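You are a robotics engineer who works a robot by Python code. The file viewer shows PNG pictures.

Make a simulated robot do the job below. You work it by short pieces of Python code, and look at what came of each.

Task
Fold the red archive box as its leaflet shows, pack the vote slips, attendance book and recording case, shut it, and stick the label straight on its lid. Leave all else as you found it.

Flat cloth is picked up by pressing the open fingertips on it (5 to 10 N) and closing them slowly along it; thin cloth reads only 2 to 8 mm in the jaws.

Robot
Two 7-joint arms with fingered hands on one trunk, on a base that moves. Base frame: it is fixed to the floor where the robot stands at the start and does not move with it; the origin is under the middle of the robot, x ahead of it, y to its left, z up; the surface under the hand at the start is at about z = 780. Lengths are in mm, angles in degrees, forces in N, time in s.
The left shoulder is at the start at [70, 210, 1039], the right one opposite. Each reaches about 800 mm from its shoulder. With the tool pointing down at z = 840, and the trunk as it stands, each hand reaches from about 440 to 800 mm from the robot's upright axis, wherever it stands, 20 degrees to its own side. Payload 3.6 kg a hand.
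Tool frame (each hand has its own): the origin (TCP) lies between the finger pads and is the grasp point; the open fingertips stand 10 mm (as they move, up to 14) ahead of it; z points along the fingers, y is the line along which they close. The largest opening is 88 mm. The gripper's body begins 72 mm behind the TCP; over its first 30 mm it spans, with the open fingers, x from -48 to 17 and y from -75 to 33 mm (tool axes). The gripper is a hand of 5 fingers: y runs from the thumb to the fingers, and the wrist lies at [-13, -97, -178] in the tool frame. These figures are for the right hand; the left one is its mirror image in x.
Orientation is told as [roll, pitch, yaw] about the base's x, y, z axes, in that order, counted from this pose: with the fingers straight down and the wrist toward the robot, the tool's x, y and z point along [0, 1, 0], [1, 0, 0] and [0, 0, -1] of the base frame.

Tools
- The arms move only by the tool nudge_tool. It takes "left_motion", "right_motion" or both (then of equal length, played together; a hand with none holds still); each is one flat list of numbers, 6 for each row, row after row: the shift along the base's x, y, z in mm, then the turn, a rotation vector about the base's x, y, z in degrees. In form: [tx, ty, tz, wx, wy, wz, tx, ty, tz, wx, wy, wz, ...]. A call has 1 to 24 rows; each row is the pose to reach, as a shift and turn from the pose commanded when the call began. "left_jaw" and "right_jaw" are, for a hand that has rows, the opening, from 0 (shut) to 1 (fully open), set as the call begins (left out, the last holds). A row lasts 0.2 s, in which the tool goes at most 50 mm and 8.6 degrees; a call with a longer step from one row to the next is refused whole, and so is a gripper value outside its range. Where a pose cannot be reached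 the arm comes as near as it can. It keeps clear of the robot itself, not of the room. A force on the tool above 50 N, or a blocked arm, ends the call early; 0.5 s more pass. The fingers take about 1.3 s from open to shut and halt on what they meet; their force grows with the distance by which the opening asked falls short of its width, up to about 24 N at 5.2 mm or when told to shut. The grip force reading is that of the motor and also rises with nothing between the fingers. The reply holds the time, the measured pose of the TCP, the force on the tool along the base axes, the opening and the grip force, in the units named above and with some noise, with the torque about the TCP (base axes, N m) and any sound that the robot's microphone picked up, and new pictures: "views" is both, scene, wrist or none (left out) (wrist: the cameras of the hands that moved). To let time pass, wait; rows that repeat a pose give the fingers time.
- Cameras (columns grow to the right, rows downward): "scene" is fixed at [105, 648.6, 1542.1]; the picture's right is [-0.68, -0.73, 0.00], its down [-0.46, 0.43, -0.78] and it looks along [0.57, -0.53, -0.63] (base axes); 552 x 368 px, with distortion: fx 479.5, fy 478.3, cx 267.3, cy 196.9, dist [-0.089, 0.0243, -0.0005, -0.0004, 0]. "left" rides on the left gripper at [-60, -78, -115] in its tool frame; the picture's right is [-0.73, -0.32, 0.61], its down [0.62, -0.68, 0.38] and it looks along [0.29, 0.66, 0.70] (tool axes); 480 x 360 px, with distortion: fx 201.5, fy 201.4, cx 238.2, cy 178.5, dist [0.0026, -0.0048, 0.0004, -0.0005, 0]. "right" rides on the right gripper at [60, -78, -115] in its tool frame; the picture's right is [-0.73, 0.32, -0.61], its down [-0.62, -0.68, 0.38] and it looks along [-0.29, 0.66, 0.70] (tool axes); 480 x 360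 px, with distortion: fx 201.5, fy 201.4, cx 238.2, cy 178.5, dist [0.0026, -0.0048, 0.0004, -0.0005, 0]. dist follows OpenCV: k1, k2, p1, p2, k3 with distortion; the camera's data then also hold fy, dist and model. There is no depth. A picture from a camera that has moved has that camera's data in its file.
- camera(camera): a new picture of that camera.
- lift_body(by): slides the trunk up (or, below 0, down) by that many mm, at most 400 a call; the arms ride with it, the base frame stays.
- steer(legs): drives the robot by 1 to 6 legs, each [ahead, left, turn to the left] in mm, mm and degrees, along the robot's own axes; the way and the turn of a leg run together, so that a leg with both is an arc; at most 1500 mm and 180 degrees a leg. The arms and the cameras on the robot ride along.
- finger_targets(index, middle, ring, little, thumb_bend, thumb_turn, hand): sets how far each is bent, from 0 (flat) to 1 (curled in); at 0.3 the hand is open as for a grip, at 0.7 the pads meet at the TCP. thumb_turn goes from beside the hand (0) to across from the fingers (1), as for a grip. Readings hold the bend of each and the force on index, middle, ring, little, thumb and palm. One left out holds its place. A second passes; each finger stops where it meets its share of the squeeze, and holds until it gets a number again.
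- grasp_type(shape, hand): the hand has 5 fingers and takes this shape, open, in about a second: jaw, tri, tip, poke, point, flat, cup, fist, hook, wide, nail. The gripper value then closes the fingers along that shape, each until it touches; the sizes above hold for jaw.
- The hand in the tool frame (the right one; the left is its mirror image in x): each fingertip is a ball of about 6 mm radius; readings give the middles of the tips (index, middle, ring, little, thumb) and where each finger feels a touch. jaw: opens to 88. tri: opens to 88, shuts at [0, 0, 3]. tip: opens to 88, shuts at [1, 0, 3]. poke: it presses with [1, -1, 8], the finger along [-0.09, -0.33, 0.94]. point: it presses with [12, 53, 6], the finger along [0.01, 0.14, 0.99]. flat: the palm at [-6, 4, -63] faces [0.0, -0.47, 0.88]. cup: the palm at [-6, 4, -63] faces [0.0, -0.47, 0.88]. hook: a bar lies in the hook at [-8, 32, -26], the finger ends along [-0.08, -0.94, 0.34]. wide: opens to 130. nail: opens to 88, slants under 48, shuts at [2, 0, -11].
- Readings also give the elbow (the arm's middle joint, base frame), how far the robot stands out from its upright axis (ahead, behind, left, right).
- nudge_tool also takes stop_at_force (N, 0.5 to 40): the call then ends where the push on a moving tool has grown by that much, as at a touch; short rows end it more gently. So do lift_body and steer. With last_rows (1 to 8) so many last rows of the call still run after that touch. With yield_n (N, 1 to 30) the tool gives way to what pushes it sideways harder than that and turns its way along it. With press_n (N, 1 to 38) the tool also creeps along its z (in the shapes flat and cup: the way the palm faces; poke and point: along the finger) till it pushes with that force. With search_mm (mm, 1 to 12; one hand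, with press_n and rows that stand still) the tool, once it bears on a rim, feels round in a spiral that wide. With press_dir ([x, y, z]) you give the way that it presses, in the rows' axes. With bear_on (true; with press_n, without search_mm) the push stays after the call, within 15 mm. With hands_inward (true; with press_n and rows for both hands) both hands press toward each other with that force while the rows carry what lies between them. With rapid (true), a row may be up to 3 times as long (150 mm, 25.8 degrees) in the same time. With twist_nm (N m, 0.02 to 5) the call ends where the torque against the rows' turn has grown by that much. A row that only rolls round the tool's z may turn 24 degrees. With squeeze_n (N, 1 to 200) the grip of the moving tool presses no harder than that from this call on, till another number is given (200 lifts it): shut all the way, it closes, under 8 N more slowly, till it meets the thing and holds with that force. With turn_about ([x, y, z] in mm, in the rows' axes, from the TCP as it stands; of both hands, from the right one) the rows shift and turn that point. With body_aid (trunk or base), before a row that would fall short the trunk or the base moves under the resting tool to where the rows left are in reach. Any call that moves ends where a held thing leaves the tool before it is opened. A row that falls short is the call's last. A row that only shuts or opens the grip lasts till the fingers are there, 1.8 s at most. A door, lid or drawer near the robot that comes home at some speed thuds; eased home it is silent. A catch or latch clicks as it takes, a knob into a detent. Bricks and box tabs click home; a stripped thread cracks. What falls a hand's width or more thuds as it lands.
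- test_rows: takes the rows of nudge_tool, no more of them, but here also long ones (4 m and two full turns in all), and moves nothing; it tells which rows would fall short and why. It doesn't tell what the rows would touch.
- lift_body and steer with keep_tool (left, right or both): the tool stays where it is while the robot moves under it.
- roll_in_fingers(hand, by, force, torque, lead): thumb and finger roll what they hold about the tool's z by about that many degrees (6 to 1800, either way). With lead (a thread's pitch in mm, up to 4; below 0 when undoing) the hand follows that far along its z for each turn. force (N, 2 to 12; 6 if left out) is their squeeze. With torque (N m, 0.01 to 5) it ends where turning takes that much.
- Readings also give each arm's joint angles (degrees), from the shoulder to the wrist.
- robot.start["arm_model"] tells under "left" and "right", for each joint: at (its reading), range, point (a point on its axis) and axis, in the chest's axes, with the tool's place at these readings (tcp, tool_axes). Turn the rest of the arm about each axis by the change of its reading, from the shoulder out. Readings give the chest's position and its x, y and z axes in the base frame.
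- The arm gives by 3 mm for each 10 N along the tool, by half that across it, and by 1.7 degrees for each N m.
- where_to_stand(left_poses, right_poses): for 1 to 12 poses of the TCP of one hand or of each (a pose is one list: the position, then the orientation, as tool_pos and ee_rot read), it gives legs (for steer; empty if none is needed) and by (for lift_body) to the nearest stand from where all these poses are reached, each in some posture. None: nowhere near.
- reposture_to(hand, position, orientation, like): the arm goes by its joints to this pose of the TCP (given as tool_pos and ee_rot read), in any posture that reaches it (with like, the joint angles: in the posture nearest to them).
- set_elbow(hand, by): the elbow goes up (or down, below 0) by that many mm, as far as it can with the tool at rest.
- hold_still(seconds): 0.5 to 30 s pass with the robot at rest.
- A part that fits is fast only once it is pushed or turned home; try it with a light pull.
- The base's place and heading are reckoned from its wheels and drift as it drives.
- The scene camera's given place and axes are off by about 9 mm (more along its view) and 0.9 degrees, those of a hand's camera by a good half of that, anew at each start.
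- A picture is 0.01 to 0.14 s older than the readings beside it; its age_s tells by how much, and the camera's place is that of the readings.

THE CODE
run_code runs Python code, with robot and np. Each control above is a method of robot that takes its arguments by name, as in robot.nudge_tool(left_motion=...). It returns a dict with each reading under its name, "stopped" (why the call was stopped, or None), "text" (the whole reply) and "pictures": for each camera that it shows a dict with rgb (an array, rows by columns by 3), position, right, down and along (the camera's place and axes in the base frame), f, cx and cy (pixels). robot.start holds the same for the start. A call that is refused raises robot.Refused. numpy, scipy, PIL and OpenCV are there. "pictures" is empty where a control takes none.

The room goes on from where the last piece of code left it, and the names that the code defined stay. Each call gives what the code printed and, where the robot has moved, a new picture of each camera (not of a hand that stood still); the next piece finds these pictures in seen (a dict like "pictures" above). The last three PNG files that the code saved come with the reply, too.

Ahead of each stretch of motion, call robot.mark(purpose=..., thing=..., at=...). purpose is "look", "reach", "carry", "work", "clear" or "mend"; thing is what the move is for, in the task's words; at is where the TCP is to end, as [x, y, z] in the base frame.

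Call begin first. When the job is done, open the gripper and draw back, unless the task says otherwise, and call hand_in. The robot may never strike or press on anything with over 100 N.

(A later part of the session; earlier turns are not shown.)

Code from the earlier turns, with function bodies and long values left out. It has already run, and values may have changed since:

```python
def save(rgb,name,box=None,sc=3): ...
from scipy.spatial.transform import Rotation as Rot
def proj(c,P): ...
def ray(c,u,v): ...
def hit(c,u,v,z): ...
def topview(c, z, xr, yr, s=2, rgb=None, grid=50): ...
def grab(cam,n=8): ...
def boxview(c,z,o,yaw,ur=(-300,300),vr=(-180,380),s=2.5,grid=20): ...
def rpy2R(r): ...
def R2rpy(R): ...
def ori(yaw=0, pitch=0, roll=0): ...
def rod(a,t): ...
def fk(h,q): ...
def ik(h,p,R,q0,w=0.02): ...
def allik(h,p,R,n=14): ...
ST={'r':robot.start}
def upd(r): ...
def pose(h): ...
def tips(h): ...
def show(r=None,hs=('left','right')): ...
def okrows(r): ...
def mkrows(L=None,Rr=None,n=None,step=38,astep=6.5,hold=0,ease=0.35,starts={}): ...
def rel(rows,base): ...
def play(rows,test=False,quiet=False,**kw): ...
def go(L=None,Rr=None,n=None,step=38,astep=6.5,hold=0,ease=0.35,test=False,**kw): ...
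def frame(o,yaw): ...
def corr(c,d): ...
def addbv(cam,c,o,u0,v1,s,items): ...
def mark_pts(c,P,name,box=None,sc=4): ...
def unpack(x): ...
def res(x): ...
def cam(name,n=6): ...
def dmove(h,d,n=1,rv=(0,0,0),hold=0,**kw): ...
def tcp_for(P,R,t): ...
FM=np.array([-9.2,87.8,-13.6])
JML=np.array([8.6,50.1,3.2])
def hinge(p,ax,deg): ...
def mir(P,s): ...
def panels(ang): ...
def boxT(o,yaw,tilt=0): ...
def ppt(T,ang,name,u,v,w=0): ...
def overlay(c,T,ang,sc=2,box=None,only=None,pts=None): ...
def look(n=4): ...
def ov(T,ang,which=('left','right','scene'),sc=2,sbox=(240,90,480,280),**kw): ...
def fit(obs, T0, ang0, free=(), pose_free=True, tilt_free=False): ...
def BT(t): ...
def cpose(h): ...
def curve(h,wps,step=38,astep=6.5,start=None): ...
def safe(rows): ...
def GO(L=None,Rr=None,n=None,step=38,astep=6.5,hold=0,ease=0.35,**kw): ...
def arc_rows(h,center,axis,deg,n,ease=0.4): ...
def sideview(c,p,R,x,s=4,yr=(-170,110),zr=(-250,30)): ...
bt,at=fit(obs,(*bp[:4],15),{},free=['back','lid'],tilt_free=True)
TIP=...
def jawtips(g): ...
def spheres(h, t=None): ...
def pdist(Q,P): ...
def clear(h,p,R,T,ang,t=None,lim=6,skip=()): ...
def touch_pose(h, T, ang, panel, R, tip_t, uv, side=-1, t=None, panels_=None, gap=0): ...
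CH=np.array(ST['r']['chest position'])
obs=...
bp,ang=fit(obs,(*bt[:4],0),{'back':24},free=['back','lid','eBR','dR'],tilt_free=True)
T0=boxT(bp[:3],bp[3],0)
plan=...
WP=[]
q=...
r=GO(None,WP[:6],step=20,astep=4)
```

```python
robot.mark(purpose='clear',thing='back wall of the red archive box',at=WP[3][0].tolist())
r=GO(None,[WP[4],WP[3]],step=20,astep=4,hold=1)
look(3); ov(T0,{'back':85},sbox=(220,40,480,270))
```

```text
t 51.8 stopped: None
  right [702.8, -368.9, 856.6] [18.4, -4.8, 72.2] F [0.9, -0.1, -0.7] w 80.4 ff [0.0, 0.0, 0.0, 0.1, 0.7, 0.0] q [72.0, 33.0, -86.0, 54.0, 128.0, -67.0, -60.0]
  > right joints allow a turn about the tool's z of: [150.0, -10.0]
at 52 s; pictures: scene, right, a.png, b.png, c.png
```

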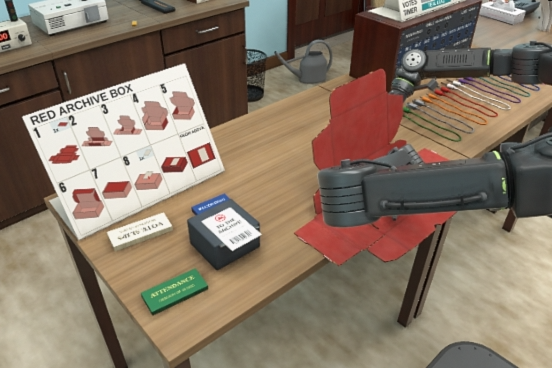

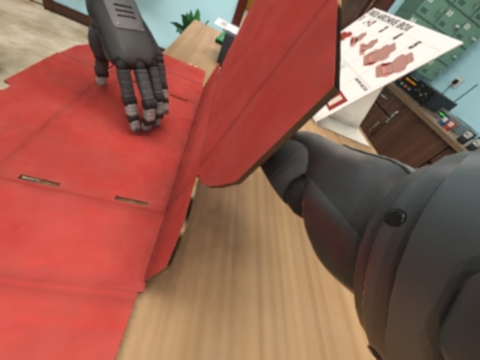

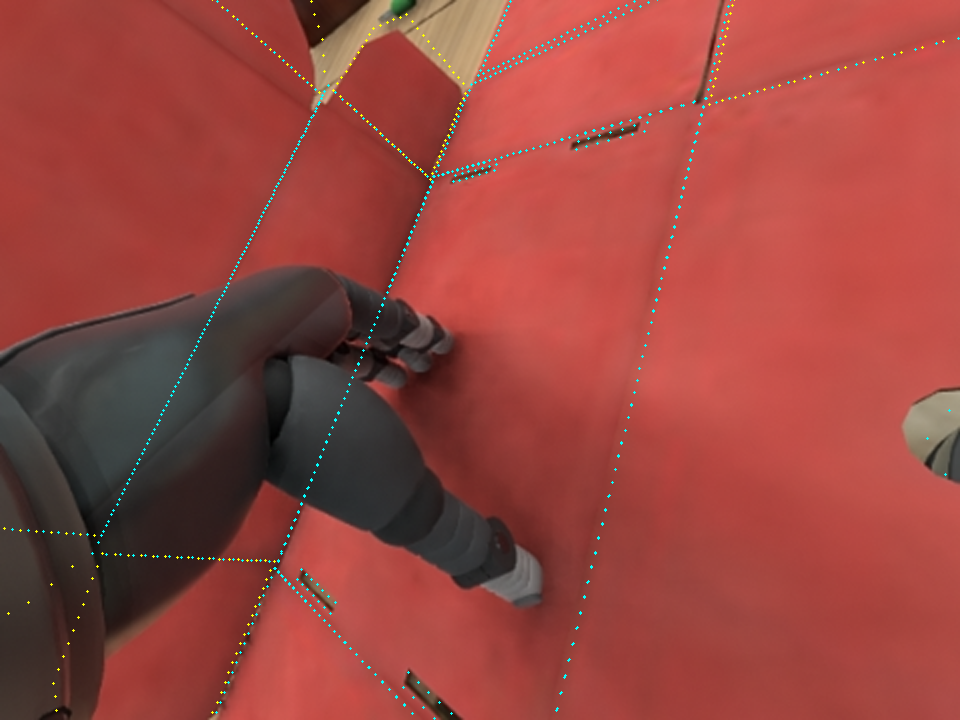

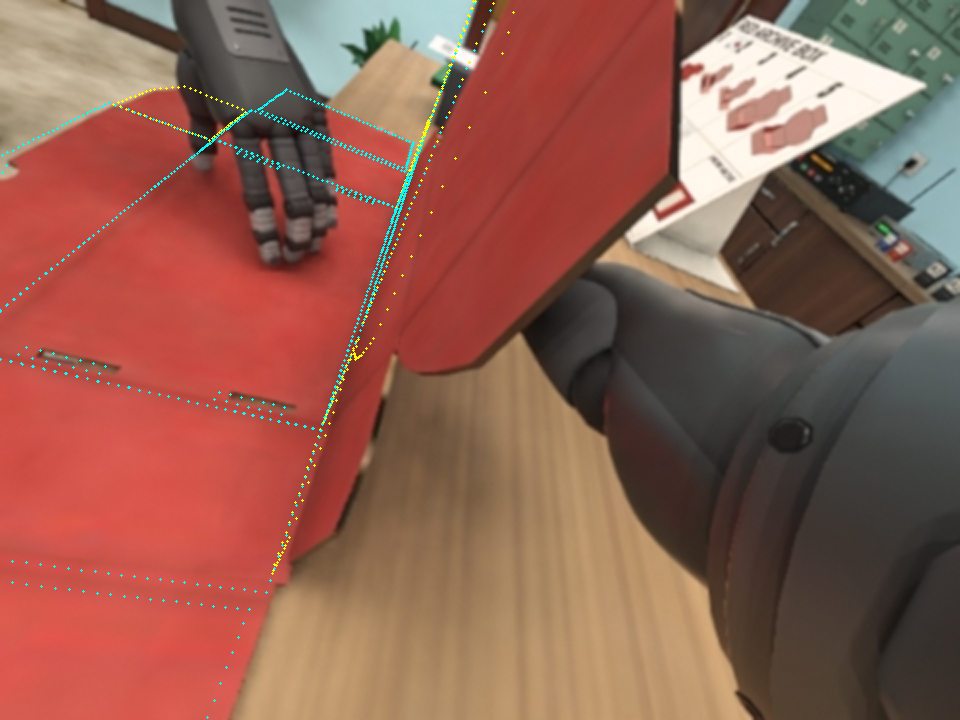

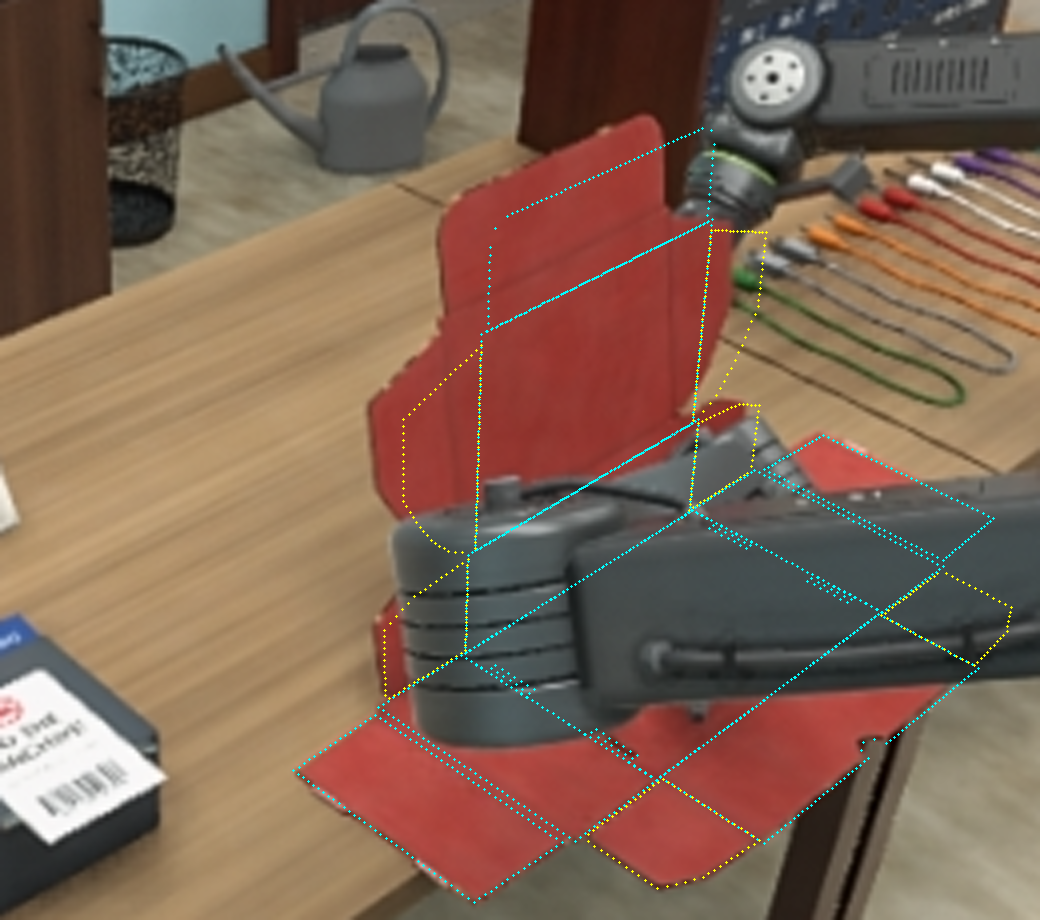

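```python
for i in range(2):
    r=upd(robot.hold_still(seconds=1.5)); print(r['clock'],r['right_ft_force'],r['right_torque'],r['right_finger forces'],r['left_ft_force'])
obs=[('scene','dL',-171.7,265,220+367/4,40+406/4),('scene','lid',-108.4,294,220+442/4,40+320/4),('scene','lid',108.4,294,220+668/4,40+208/4),('scene','iL',-269.5,70,220+296/4,40+771/4),('scene','iR',269.5,70,220+822/4,40+434/4),('scene','iL',-269.5,-70,220+474/4,40+903/4),('left','base',112.2,39.8,237.5,87),('left','base',112.2,-39.8,303,68),('left','base',-112.2,39.8,158.5,296),('right','base',112.2,39.8,131,200),('right','base',112.2,-39.8,39.5,180),('right','back',115,149,196,177),('left','back',115,149,161,52),('left','eBR',187.3,130.5,199,15),('right','dR',171.7,265,336,90)]
bp,ang=fit(obs,bp,{'back':76},free=['back','lid','eBR','dR'],tilt_free=True)
```

```text
53.3 [1.5, 0.0, -0.2] [-0.04, 0.02, -0.01] [0.0, 0.0, 0.1, 0.1, 0.6, 0.0] [3.2, 0.8, 16.8]
54.8 [0.4, -1.0, -0.3] [-0.01, 0.02, -0.03] [0.0, 0.0, 0.0, 0.0, 0.5, 0.1] [4.5, 0.6, 16.1]
pose [ 5.831e+02 -2.172e+02  7.823e+02 -1.100e+00 -2.000e-01] {'back': 74.7, 'lid': 4.5, 'eBR': -0.4, 'dR': -1.3} res [ 0.2  0.6 -0.5  0.6  0.1  0.3 -0.8  0.2 -1.4 -0.3  0.3 -0.2 -2.2  0.3
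 -0.6  0.5 -1.2 -0.1 -4.   1.  -5.9  0.2  0.5 -2.9 -2.8 -1.6 -2.1 -0.6
 -0.6  0.7]
at 55 s; pictures: scene
```

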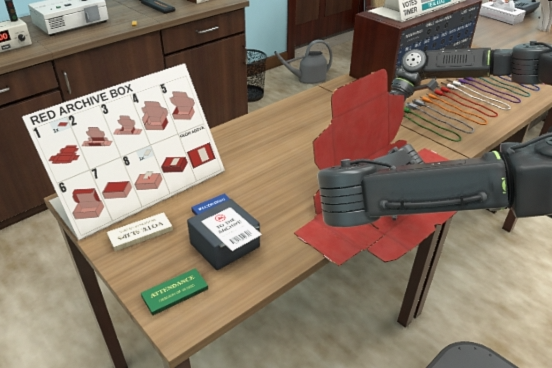

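```python
T0=boxT(bp[:3],bp[3],0); B=frame(bp[:3],bp[3]); YW=bp[3]; UU=B(1,0)-B(0,0); VV=B(0,1)-B(0,0)
FT=np.array(ST['r']['right_fingertips'])
q=np.array(ST['r']['right_joint angles'])
Rh=ori(YW-65,-3.5); ph=tcp_for(B(-204,38,6.3),Rh,JML)
plan=[(60,(66,9,16),(68,186)),(80,(72,5,18),(68,182)),(95,(80,-1,20),(70,178)),(110,(86,-4,18),(72,174)),(124,(88,-4,14),(74,172)),(137,(88,-2,10),(76,172))]
WP=[]
for th,o,uv in plan:
    R=ori(*o); a={'back':th}
    p=touch_pose('right',T0,a,'lid',R,FM,uv,t=FT,panels_=['lid','back','dR','eBR']); WP.append((p,R))
    q,e,mg=ik('right',p-CH,R,q)
    print(th,p.round(),q.round(),round(e),clear('right',p,R,T0,a,t=FT,lim=12),clear('left',ph,Rh,T0,a,lim=20,skip=('base','oL','iL'))[:-1])
print(ik('left',ph-CH,Rh,np.array(ST['r']['left_joint angles'])))
```

```text
60 [ 732. -362.  816.] [ 63.  26. -73.  42. 121. -64. -65.] 0 ['lid:t+6@(108,190,-16)', 'dR:palm+0@(184,221,-14)'] []
80 [ 696. -367.  859.] [ 71.  34. -85.  58. 126. -66. -58.] 0 ['lid:tT+0@(100,209,-9)', 'dR:t+1@(111,212,-10)'] []
95 [ 663. -374.  880.] [ 80.  36. -98.  65. 131. -69. -57.] 0 ['lid:tT+0@(105,223,-8)', 'dR:tT+1@(105,223,-8)'] []
110 [ 631. -378.  880.] [  83.   40. -102.   76.  128.  -67.  -57.] 0 ['lid:tT+0@(108,226,-9)', 'dR:tT+0@(108,226,-9)'] ['eBL:m+13@(-199,130,17)']
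124 [ 603. -380.  867.] [ 80.  46. -99.  87. 120. -63. -54.] 0 ['lid:tT+1@(112,226,-8)', 'dR:tT+0@(112,226,-8)'] ['eBL:m+4@(-199,133,4)']
137 [ 581. -381.  848.] [ 73.  51. -93.  95. 113. -58. -53.] 0 ['lid:iT+0@(82,193,-8)', 'dR:tT+2@(115,225,-11)'] ['eBL:m+2@(-197,126,-3)']
(array([ 50.47166166,  62.75939444, -73.76917617,  97.27197618,
        93.27392537, -46.23170627, -43.4389479 ]), np.float64(0.004714647791620744), np.float64(34.76829373454162))
at 55 s; pictures: none, as the robot has not moved
```

```python
ph=tcp_for(B(-212,38,6.3),Rh,JML)
pl,Rl=pose('left')
robot.mark(purpose='reach',thing='left flap of the red archive box, to hold it',at=ph.tolist())
r=GO([(pl+[-3,8,24],Rl),(ph+[0,-15,24],Rh),(ph+[0,0,2],Rh)],[WP[0]],step=28)
r=dmove('left',(0,0,-4),n=2,hold=2,press_n=12,press_dir=[0,0,-1],bear_on=True); print(tips('left').round(1)); show(hs=('right',))
look(3); ov(T0,{'back':65},sbox=(220,40,480,270))
```

```text
t 57.6 stopped: None
  left [597.3, 37.5, 797.3] [-0.3, 5.0, -66.4] F [-0.5, 0.0, 3.6] w 87.9 ff [0.0, 3.7, 0.0, 0.0, 0.0, 0.0] q [83.0, 62.0, -116.0, 97.0, 109.0, -33.0, -48.0]
  right [731.2, -362.5, 816.1] [15.8, -9.0, 66.1] F [0.3, 0.0, 0.4] w 80.4 ff [0.0, 0.0, 0.0, 0.1, 0.1, 0.1] q [67.0, 27.0, -82.0, 43.0, 129.0, -61.0, -67.0]
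  > left joints allow a turn about the tool's z of: [100.0, -10.0]
  > right joints allow a turn about the tool's z of: [40.0, -10.0]
t 58.5 stopped: None
  left [597.6, 37.7, 795.9] [0.0, 4.2, -66.5] F [-1.9, 1.7, 12.1] w 87.3 ff [0.1, 12.0, 0.0, 0.1, 0.1, 0.1] q [82.0, 62.0, -115.0, 97.0, 110.0, -32.0, -49.0]
  > left joints allow a turn about the tool's z of: [100.0, -10.0]
[[ 6.125e+02 -1.000e+01  7.902e+02]
 [ 6.256e+02 -3.700e+00  7.900e+02]
 [ 6.380e+02  7.000e-01  7.927e+02]
 [ 6.497e+02  5.800e+00  8.084e+02]
 [ 5.775e+02  8.320e+01  7.982e+02]]
t 58.5 stopped: None
  right [731.3, -362.3, 815.7] [15.8, -9.1, 66.1] F [-0.1, -0.2, 0.7] w 80.4 ff [0.1, 0.0, 0.0, 0.0, 0.1, 0.0] q [67.0, 27.0, -82.0, 42.0, 130.0, -62.0, -68.0]
  > left joints allow a turn about the tool's z of: [100.0, -10.0]
at 59 s; pictures: scene, right, left, a.png, b.png, c.png
```

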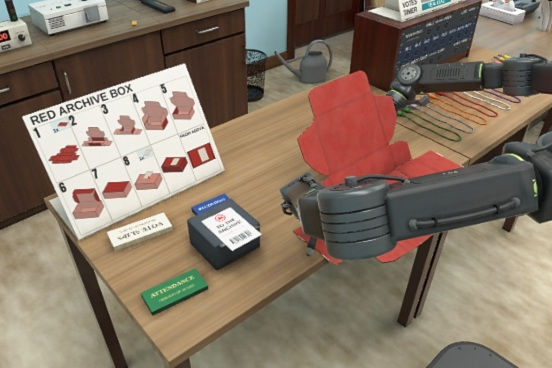

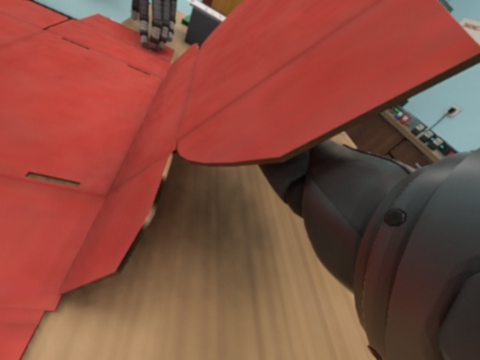

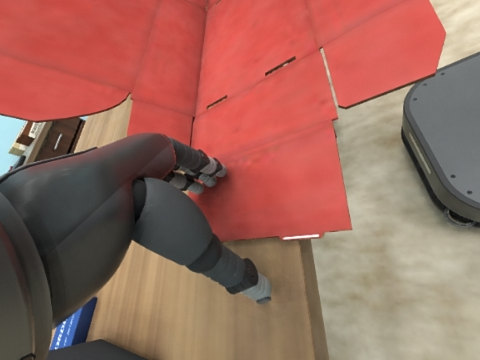

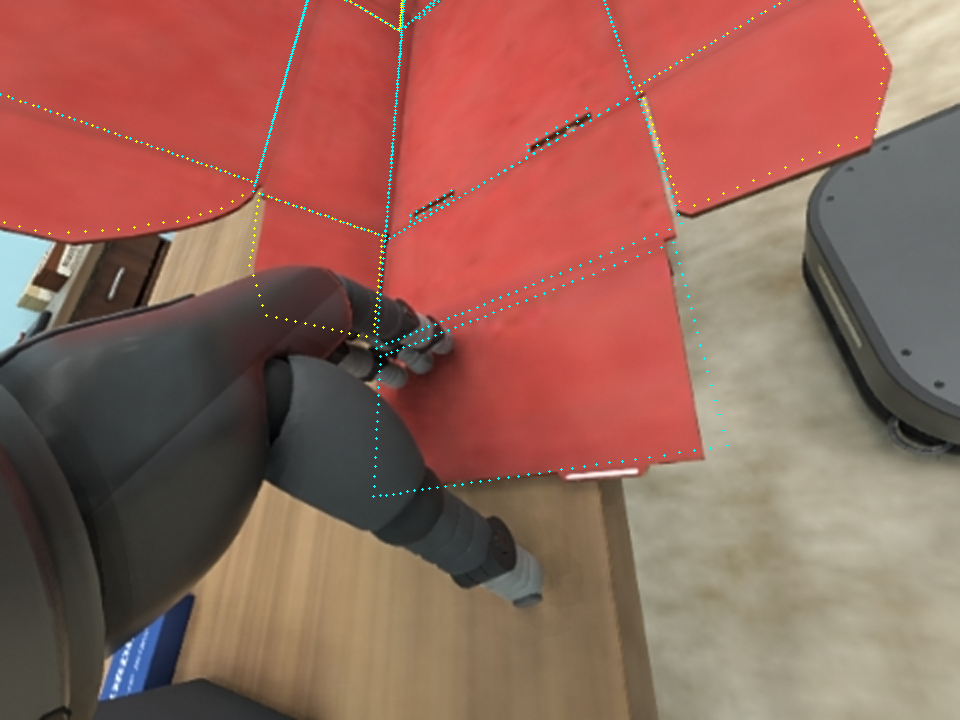

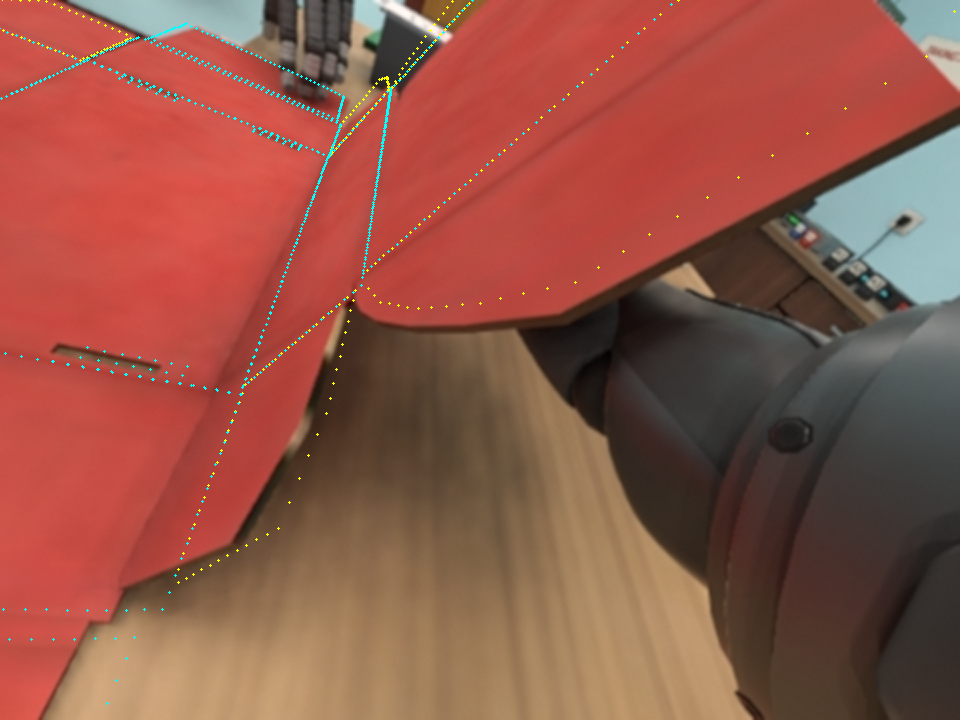

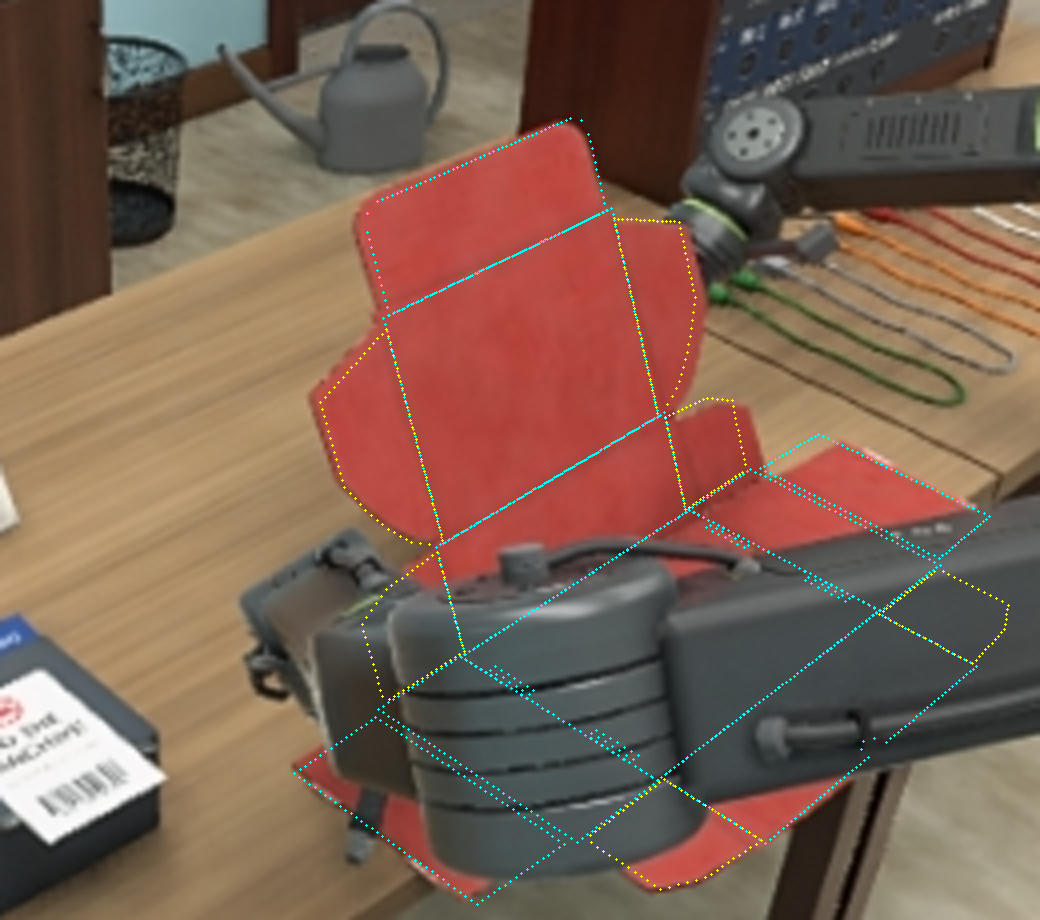

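```python
obs=[('scene','dL',-171.7,265,220+308/4,40+403/4),('scene','lid',-108.4,294,220+378/4,40+318/4),('scene','lid',108.4,294,220+610/4,40+209/4),('scene','iL',-269.5,70,220+291/4,40+765/4),('scene','iR',269.5,70,220+832/4,40+440/4),('left','base',-112.2,39.8,217.5,102),('left','base',-112.2,-39.8,280,66.5),('left','iL',-269.5,-70,351,229),('right','base',112.2,39.8,53,179),('right','back',115,149,178,151),('left','back',-115,149,131,94)]
bp,ang=fit(obs,bp,{'back':62},free=['back','lid'])
T0=boxT(bp[:3],bp[3],0); B=frame(bp[:3],bp[3]); YW=bp[3]; UU=B(1,0)-B(0,0); VV=B(0,1)-B(0,0)
q=np.array(ST['r']['right_joint angles'])
plan=[(78,(76,8,14),(55,192)),(92,(86,2,16),(25,198)),(106,(90,-2,16),(0,200)),(121,(90,-2,12),(-5,198)),(139,(88,0,8),(-5,196))]
WP=[]
for th,o,uv in plan:
    R=ori(*o); a={'back':th}
    p=touch_pose('right',T0,a,'lid',R,FM,uv,t=FT,panels_=['lid','back','dR','eBR','tuck']); WP.append((p,R))
    q,e,mg=ik('right',p-CH,R,q)
    print(th,p.round(),q.round(),round(e),clear('right',p,R,T0,a,t=FT,lim=12),clear('left',*pose('left'),T0,a,lim=20,skip=('base','oL','iL'))[:-1])
```

```text
pose [ 5.791e+02 -2.169e+02  7.823e+02 -3.300e+00 -2.000e-01] {'back': 58.1, 'lid': 5.7} res [ 0.5 -1.5 -0.8 -0.8  0.2  0.4 -0.5 -0.1  0.7 -0.1 -2.8  0.1 -2.1 -0.6
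  1.3 -0.   0.1  0.4 -0.9  0.3 -3.8  4.8]
78 [ 700. -361.  861.] [ 70.  34. -83.  58. 126. -65. -64.] 0 ['lid:tT+0@(93,213,-8)', 'dR:t+3@(104,216,-11)'] []
92 [ 674. -335.  892.] [ 81.  31. -96.  63. 131. -69. -62.] 0 ['lid:tT+0@(67,236,-8)'] []
106 [ 636. -309.  902.] [ 85.  33. -99.  76. 127. -66. -54.] 0 ['lid:tT+0@(42,247,-9)'] []
121 [ 598. -302.  889.] [ 81.  39. -96.  91. 116. -59. -45.] 0 ['lid:tT+0@(37,248,-8)'] ['eBL:m+16@(-209,135,9)']
139 [ 558. -299.  858.] [ 71.  45. -90. 103. 102. -53. -38.] 0 ['lid:iT+0@(3,217,-8)'] ['eBL:m+12@(-207,129,-4)']
at 59 s; pictures: none, as the robot has not moved
```

```python
robot.mark(purpose='work',thing='overfold the back wall of the red archive box',at=WP[-1][0].tolist())
r=dmove('left',(0,0,-3),n=1,hold=2,press_n=22,press_dir=[0,0,-1],bear_on=True)
r=GO(None,WP,step=20,astep=4); show(hs=('left',))
look(3); ov(T0,{'back':130,'lid':12},sbox=(220,40,480,270))
```

```text
t 59.3 stopped: None
  left [598.7, 35.6, 794.6] [0.2, 3.4, -66.4] F [-3.0, 2.0, 21.8] w 87.3 ff [0.1, 21.6, 0.0, 0.0, 0.0, 0.0] q [82.0, 62.0, -115.0, 97.0, 111.0, -32.0, -51.0]
  > left joints allow a turn about the tool's z of: [100.0, -10.0]
t 62.7 stopped: None
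  right [559.4, -299.2, 857.8] [7.9, -0.1, 88.1] F [0.4, -0.2, 1.0] w 80.4 ff [0.7, 0.0, 0.0, 0.0, 0.7, 0.1] q [77.0, 44.0, -98.0, 103.0, 107.0, -48.0, -40.0]
  > right joints allow a turn about the tool's z of: [200.0, -80.0]
t 62.7 stopped: None
  left [597.0, 36.3, 795.6] [0.2, 3.4, -66.5] F [-4.4, 3.4, 20.9] w 87.5 ff [0.1, 21.1, 0.1, 0.0, 0.1, 0.1] q [82.0, 63.0, -114.0, 97.0, 111.0, -32.0, -51.0]
  > right joints allow a turn about the tool's z of: [200.0, -80.0]
at 63 s; pictures: scene, right, a.png, b.png, c.png
```

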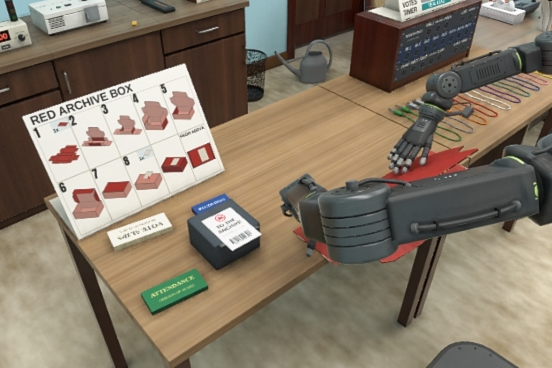

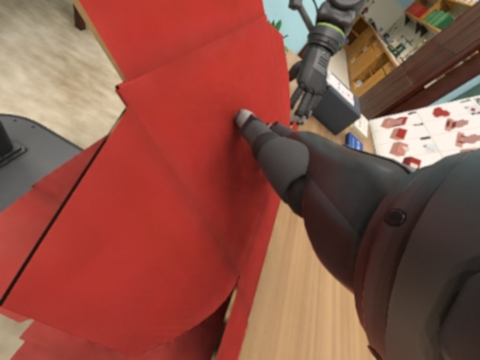

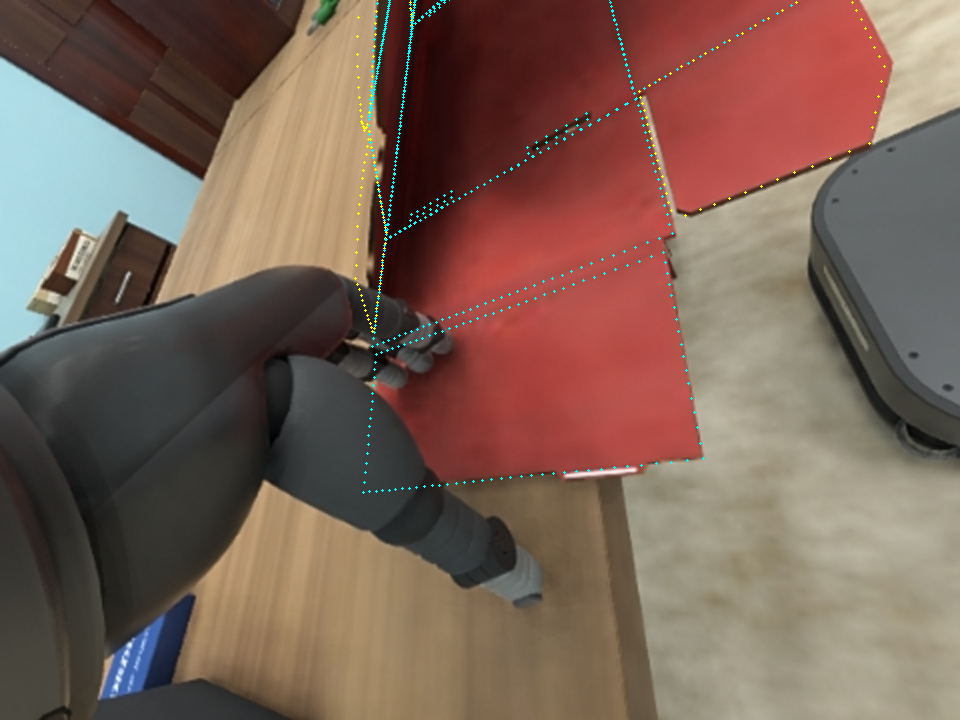

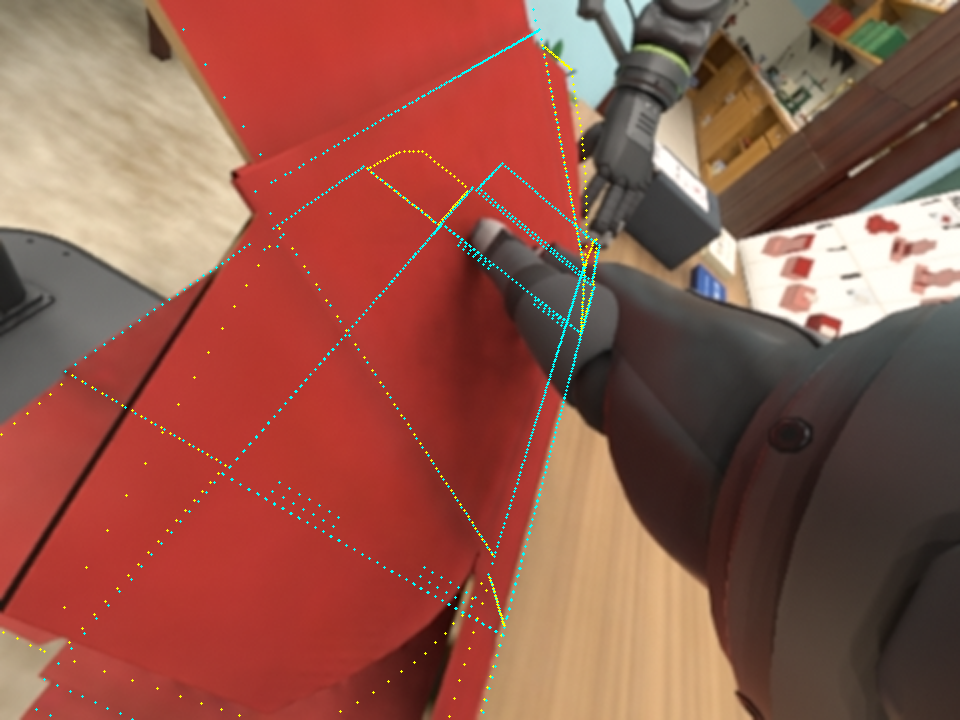

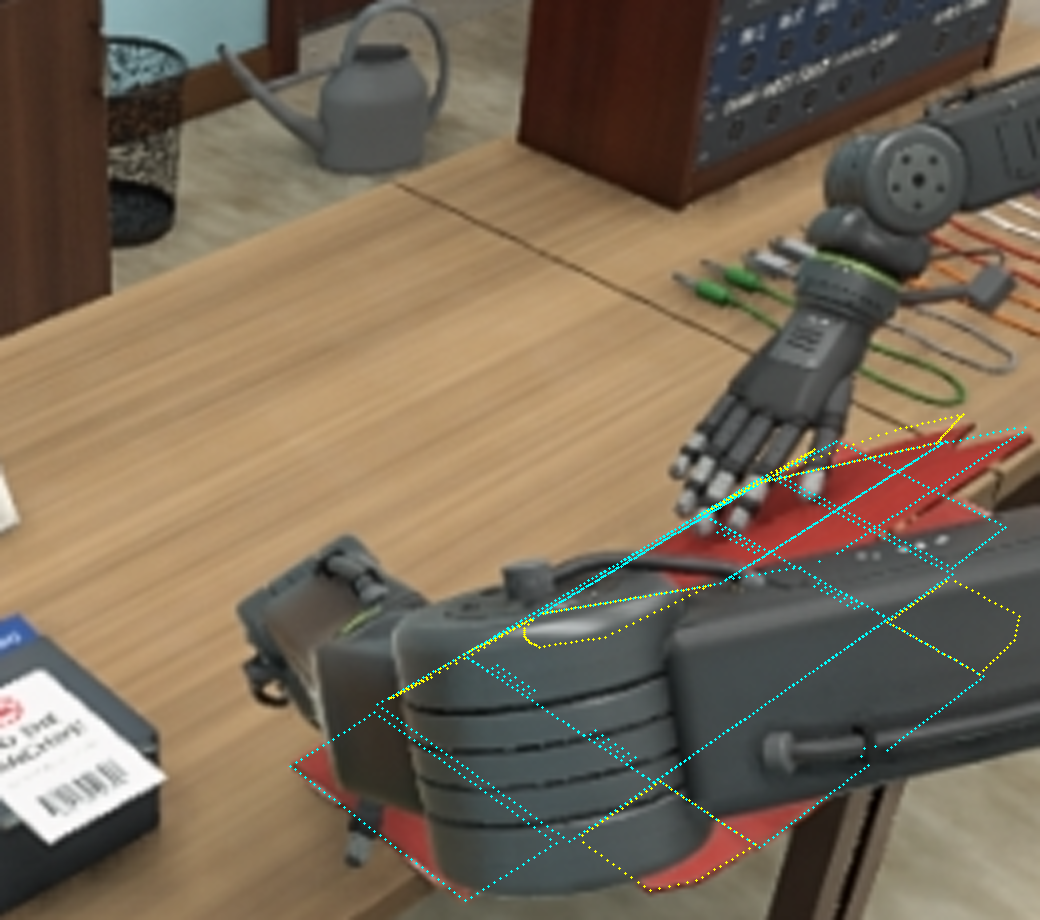

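```python
obs=[('right','lid',108.4,294,116,88),('right','dR',171.7,265,1,304),('right','back',115,149,235,290),('left','back',-115,149,190,66),('scene','dR',171.7,265,220+972/4,40+425/4),('left','base',-112.2,-39.8,280,66.5),('left','iL',-269.5,-70,351,229)]
_=fit(obs,bp,{'back':134,'lid':8},free=['back','lid'])
robot.mark(purpose='clear',thing='back wall of the red archive box',at=WP[0][0].tolist())
r=GO(None,[WP[3],WP[2],(WP[1][0]+[4,-12,0],WP[1][1]),(WP[0][0]+[0,-20,0],WP[0][1])],step=28,astep=6,hold=1)
look(3); ov(T0,{'back':88,'lid':5},sbox=(220,40,480,270))
```

```text
pose [ 5.767e+02 -2.161e+02  7.823e+02 -3.900e+00 -2.000e-01] {'back': 133.7, 'lid': 7.9} res [-0.9 -0.2  0.2  0.6 -0.3 -8.  -0.3 -3.2 -0.8 -1.  -1.   0.1 -0.1  2.6]
t 65.7 stopped: None
  right [700.2, -382.0, 858.7] [14.0, -7.8, 76.1] F [-0.5, -0.2, -0.4] w 80.4 ff [0.0, 0.0, 0.1, 0.1, 0.1, 0.0] q [70.0, 35.0, -83.0, 56.0, 127.0, -67.0, -67.0]
  > right joints allow a turn about the tool's z of: [170.0, -10.0]
at 66 s; pictures: scene, right, a.png, b.png, c.png
```

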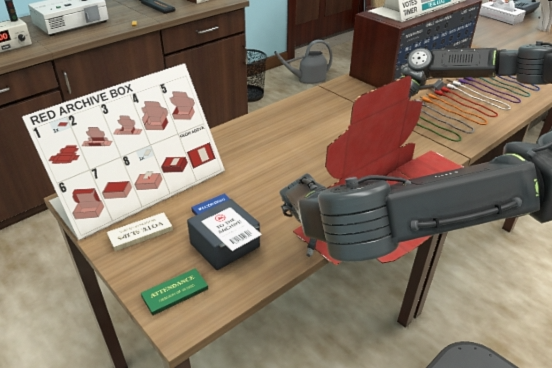

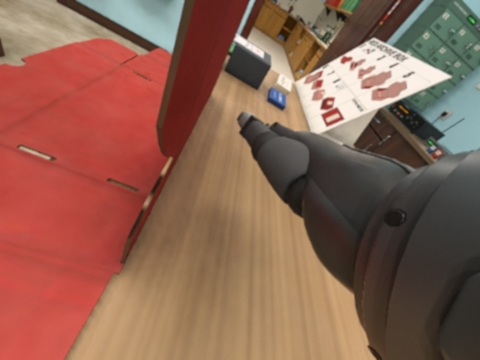

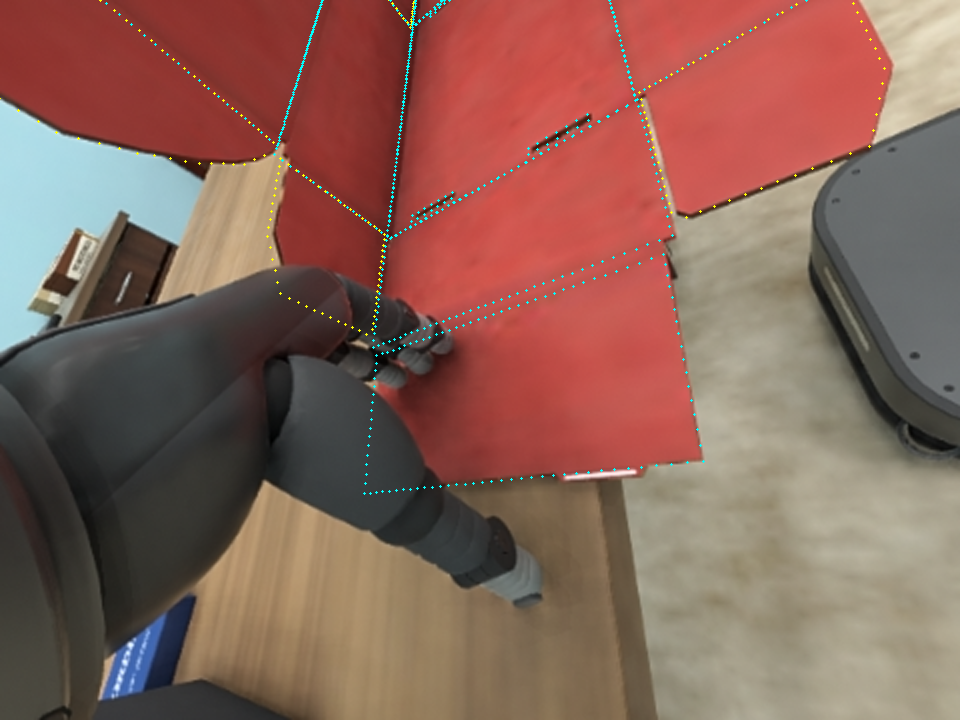

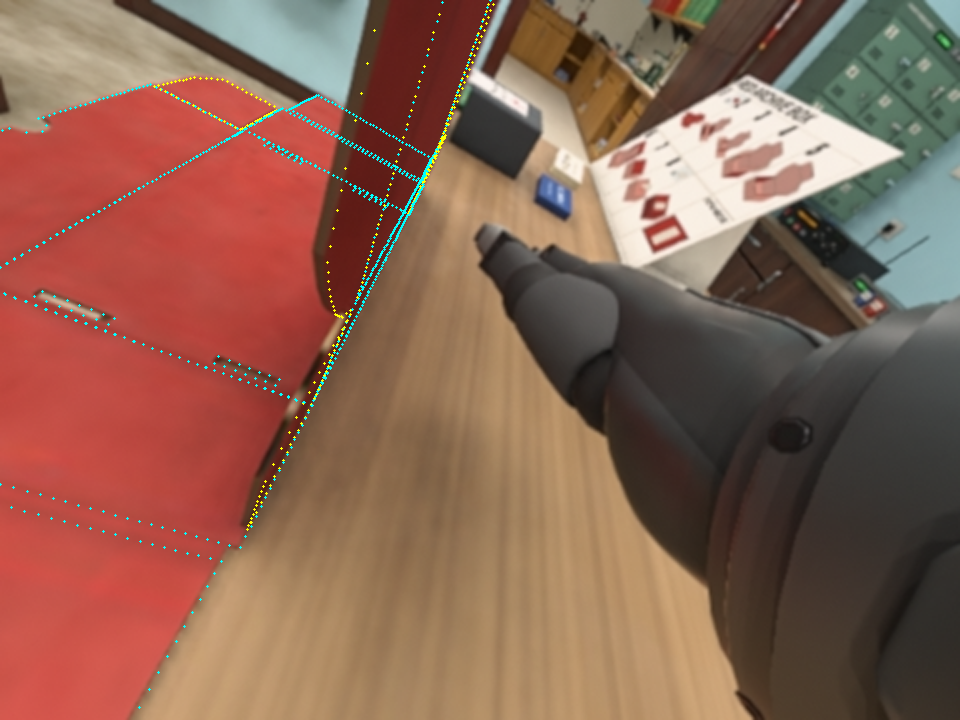

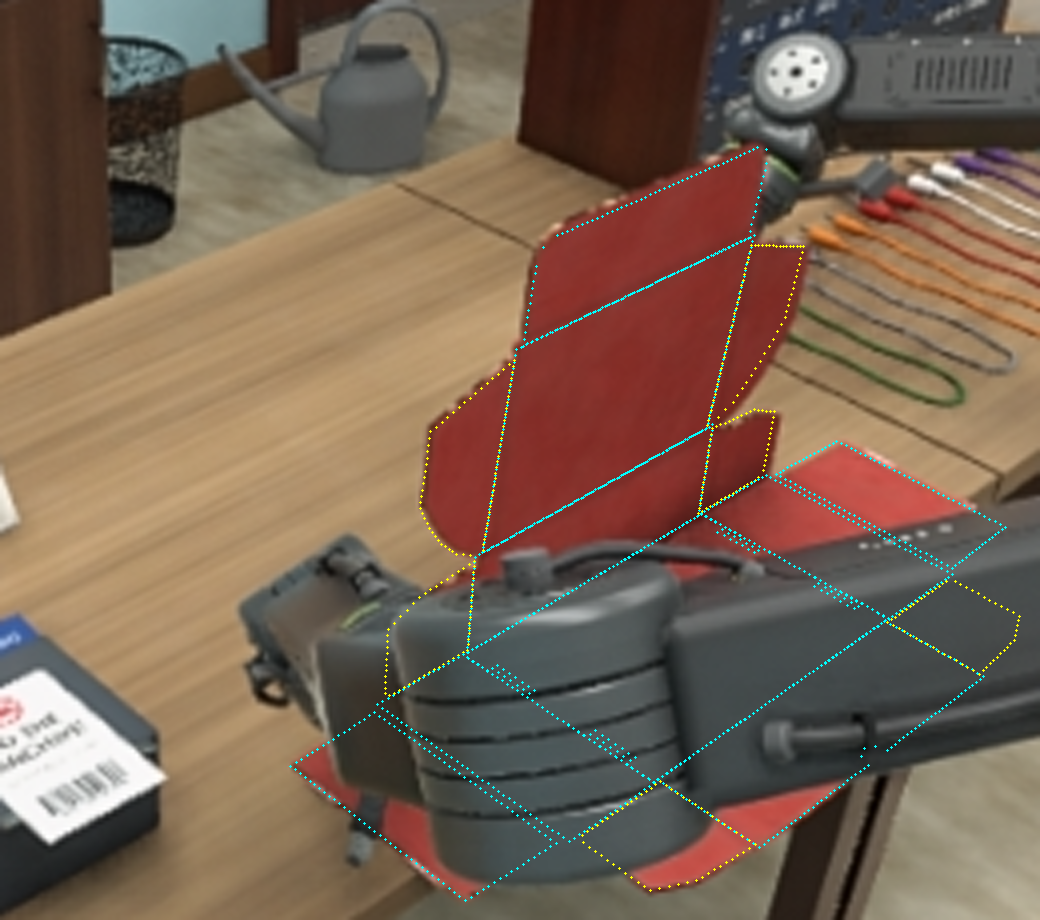

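```python
ANG=dict(back=89,lid=4)
obs=[('scene','dL',-171.7,265,220+429/4,40+431/4),('scene','dR',171.7,265,220+805/4,40+247/4),('scene','iL',-269.5,70,220+291/4,40+765/4),('scene','iR',269.5,70,220+840/4,40+442/4),('left','base',-112.2,39.8,217.5,102),('left','base',-112.2,-39.8,280,66.5),('left','iL',-269.5,-70,351,229),('right','base',112.2,39.8,123,184.5),('right','base',112.2,-39.8,36,152),('left','back',-115,149,143,76)]
bp,ANG=fit(obs,bp,ANG,free=['back','lid'])
def setbox(bp_):
    global T0,B,YW,UU,VV
    T0=boxT(bp_[:3],bp_[3],0); B=frame(bp_[:3],bp_[3]); YW=bp_[3]; UU=B(1,0)-B(0,0); VV=B(0,1)-B(0,0)
setbox(bp)
def rowposes(h,rows):
    p0,R0_=cpose(h)
    return [(p0+r[:3],Rot.from_rotvec(r[3:],degrees=True).as_matrix()@R0_) for r in rows[h]]
def check(rows,ang,t={},lim=5,skip=(),T=None,doik=True):
    for h in rows:
        q=np.array(ST['r'][h+'_joint angles']); CH=np.array(ST['r']['chest position']); mm=999
        for i,(p,R) in enumerate(rowposes(h,rows)):
            c=clear(h,p,R,T0 if T is None else T,ang,t=t.get(h),lim=lim,skip=skip)
            if c: print(h,i,c)
    if len(rows)==2:
        d=[]
        for (p,R),(p2,R2) in zip(rowposes('left',rows),rowposes('right',rows)): d.append(hh(p,R,p2,R2,t.get('left'),t.get('right')))
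        print('hand-hand min',round(min(d)))
    play(rows,test=True)
def hh(p,R,p2,R2,tl=None,tr=None):
    S,_=spheres('left',tl); S2,_=spheres('right',tr)
    return (np.linalg.norm((p+S[:,:3]@R.T)[:,None]-(p2+S2[:,:3]@R2.T)[None],axis=2)-S[:,3:4]-S2[:,3][None]).min()
FT=np.array(ST['r']['right_fingertips']); FM=FT[1]
Rh=ori(YW-85,-3); ph=tcp_for(B(-5,8,6.3),Rh,JML)
q=np.array([15,73,-56,125,82,-25,-40.])
plan=[(0,(58,28,0),(55,-126)),(25,(58,26,0),(55,-128)),(50,(55,22,0),(52,-131)),(75,(52,16,0),(50,-132)),(100,(50,10,0),(48,-132)),(118,(50,4,0),(48,-132)),(136,(50,0,0),(48,-132))]
WP=[]
for th,o,uv in plan:
    R=ori(*o); a=dict(ANG,front=th)
    p=touch_pose('right',T0,a,'front',R,FM,uv,t=FT,panels_=['front','eFR']); WP.append((p,R))
    q,e,mg=ik('right',p-CH,R,q)
    print(th,p.round(),q.round(),round(e),clear('right',p,R,T0,a,t=FT,lim=12),clear('left',ph,Rh,T0,a,lim=20,skip=('base','oL','iL'))[:-1],round(hh(ph,Rh,p,R)))
```

```text
pose [ 5.780e+02 -2.171e+02  7.823e+02 -3.400e+00 -2.000e-01] {'back': 93.9, 'lid': -4.3} res [ 0.3 -0.  -0.2 -0.3 -0.3 -0.1 -0.7 -0.4 -1.7  0.9 -1.4  0.2  0.8  0.8
 -1.2  0.6 -0.4  0.9 -1.  -3.2]
0 [ 404. -319.  699.] [ -3.  57. -63. 112.  63.   6. -37.] 0 ['front:m+3@(97,-149,-13)', 'eFR:palm+0@(146,-147,-15)'] [] 123
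25 [ 396. -321.  729.] [-13.  58. -50. 121.  10.  -4.  14.] 0 ['front:l+0@(115,-127,-9)', 'eFR:l+0@(121,-132,-9)'] [] 124
50 [ 394. -318.  760.] [ -2.  64. -63. 130. -20. -17.  50.] 0 ['front:lT+0@(94,-124,-8)', 'eFR:l+3@(111,-140,-11)'] [] 120
75 [ 404. -318.  789.] [  3.  65. -63. 138.  -2. -31.  38.] 0 ['front:lT+0@(93,-136,-8)', 'eFR:l+11@(103,-147,-14)'] [] 107
100 [ 428. -319.  809.] [ 14.  62. -64. 141.  13. -43.  33.] 0 ['front:lT+0@(90,-145,-8)'] [] 84
118 [ 448. -322.  816.] [ 33.  62. -77. 139.  23. -50.  35.] 0 ['front:rT-0@(65,-139,-8)'] [] 67
136 [ 466. -325.  814.] [ 44.  59. -83. 136.  30. -52.  35.] 0 ['front:rT+0@(65,-141,-8)'] ['front:t+3@(-96,-161,7)', 'eFL:t+14@(-98,-154,14)'] 53
at 66 s; pictures: none, as the robot has not moved
```

```python
ANG=dict(back=91,lid=0)
q=np.array([15,73,-56,125,82,-25,-40.])
plan=[(0,(62,28,12),(45,-124)),(25,(62,26,22),(45,-128)),(50,(60,20,32),(45,-132)),(75,(58,12,36),(45,-134)),(100,(56,4,34),(45,-135)),(118,(56,0,26),(45,-135)),(136,(56,-2,18),(45,-135))]
def ori2(yaw,pitch,roll):
    # roll about the flat fingers' own line
    R=ori(yaw,pitch,0); ax=R@np.array([0,0.8,0.6]); return Rot.from_rotvec(ax*roll,degrees=True).as_matrix()@R
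WP=[]
for th,o,uv in plan:
    R=ori2(*o); a=dict(ANG,front=th)
    p=touch_pose('right',T0,a,'front',R,FM,uv,t=FT,panels_=['front','eFR']); WP.append((p,R))
    q,e,mg=ik('right',p-CH,R,q)
    print(th,p.round(),q.round(),round(e),clear('right',p,R,T0,a,t=FT,lim=12),round(hh(ph,Rh,p,R)))
Rh=ori(YW-88,-3); ph=tcp_for(B(-10,10,6.3),Rh,JML)
pl,Rl=pose('left'); pr,Rr0=pose('right')
Lw=[(pl+[-3,3,30],Rl),(ph+[-6,50,30],Rh),(ph+[0,5,20],Rh),(ph+[0,0,2],Rh)]
Ra=ori2(72,10,12); Rb=ori2(66,18,12); R0w=WP[0][1]
Rw=[(tcp_for(B(205,125,115),Ra,FM),Ra),(tcp_for(B(225,20,95),Ra,FM),Ra),(tcp_for(B(170,-160,45),Rb,FM),Rb),(tcp_for(B(120,-180,0),R0w,FM),R0w),(WP[0][0]+UU*50-VV*35+[0,0,-14],R0w),(WP[0][0]+[0,0,-8],R0w)]
rows=mkrows(Lw,Rw,step=36); check(rows,ANG,lim=6)
```

```text
0 [ 399. -306.  705.] [  9.  58. -73. 111.  25.   7.  15.] 0 ['front:m+1@(89,-143,-10)', 'eFR:palm+0@(156,-151,-15)'] 116
25 [ 383. -301.  743.] [ 11.  63. -74. 119.  13.   2.  39.] 0 ['front:m+0@(80,-146,-9)', 'eFR:palm+3@(137,-146,-18)'] 118
50 [ 381. -297.  785.] [  6.  65. -64. 129.  46. -12.  20.] 0 ['front:m+0@(71,-148,-9)', 'eFR:l+2@(112,-134,-11)'] 111
75 [ 392. -295.  816.] [  8.  64. -58. 136.  44. -28.  34.] 0 ['front:lT-0@(89,-123,-8)', 'eFR:l+6@(112,-143,-15)'] 97
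100 [ 413. -297.  834.] [ 26.  64. -68. 138.  43. -41.  46.] 0 ['front:lT+0@(90,-133,-8)'] 79
118 [ 435. -306.  834.] [ 40.  62. -77. 137.  46. -46.  43.] 0 ['front:rT+0@(64,-135,-8)'] 64
136 [ 459. -314.  825.] [ 47.  60. -82. 133.  47. -48.  37.] 0 ['front:rT-0@(63,-140,-8)'] 51
left 17 ['base:mT+3@(-10,12,9)', 'table:mT+4']
hand-hand min 124
18 rows; right hand would fall short: row 12, 13, 14, 15, 16, 17, 18 (row 12: joint 5 at its end (1 is at the shoulder); short by 15.0 mm and 2.0 degrees; another posture of the arm reaches the last pose; with body_aid the robot looks for a place from which the rows are in reach)
left fingertips at the last pose, as now bent (base frame): [[574.0, -205.0, 788.0], [588.0, -205.0, 787.0], [602.0, -206.0, 790.0], [616.0, -206.0, 806.0], [582.0, -106.0, 798.0]]
right fingertips at the last pose, as now bent (base frame): [[432.0, -253.0, 755.0], [452.0, -254.0, 752.0], [464.0, -270.0, 747.0], [469.0, -297.0, 746.0], [392.0, -275.0, 761.0]]
at 66 s; pictures: scene
```

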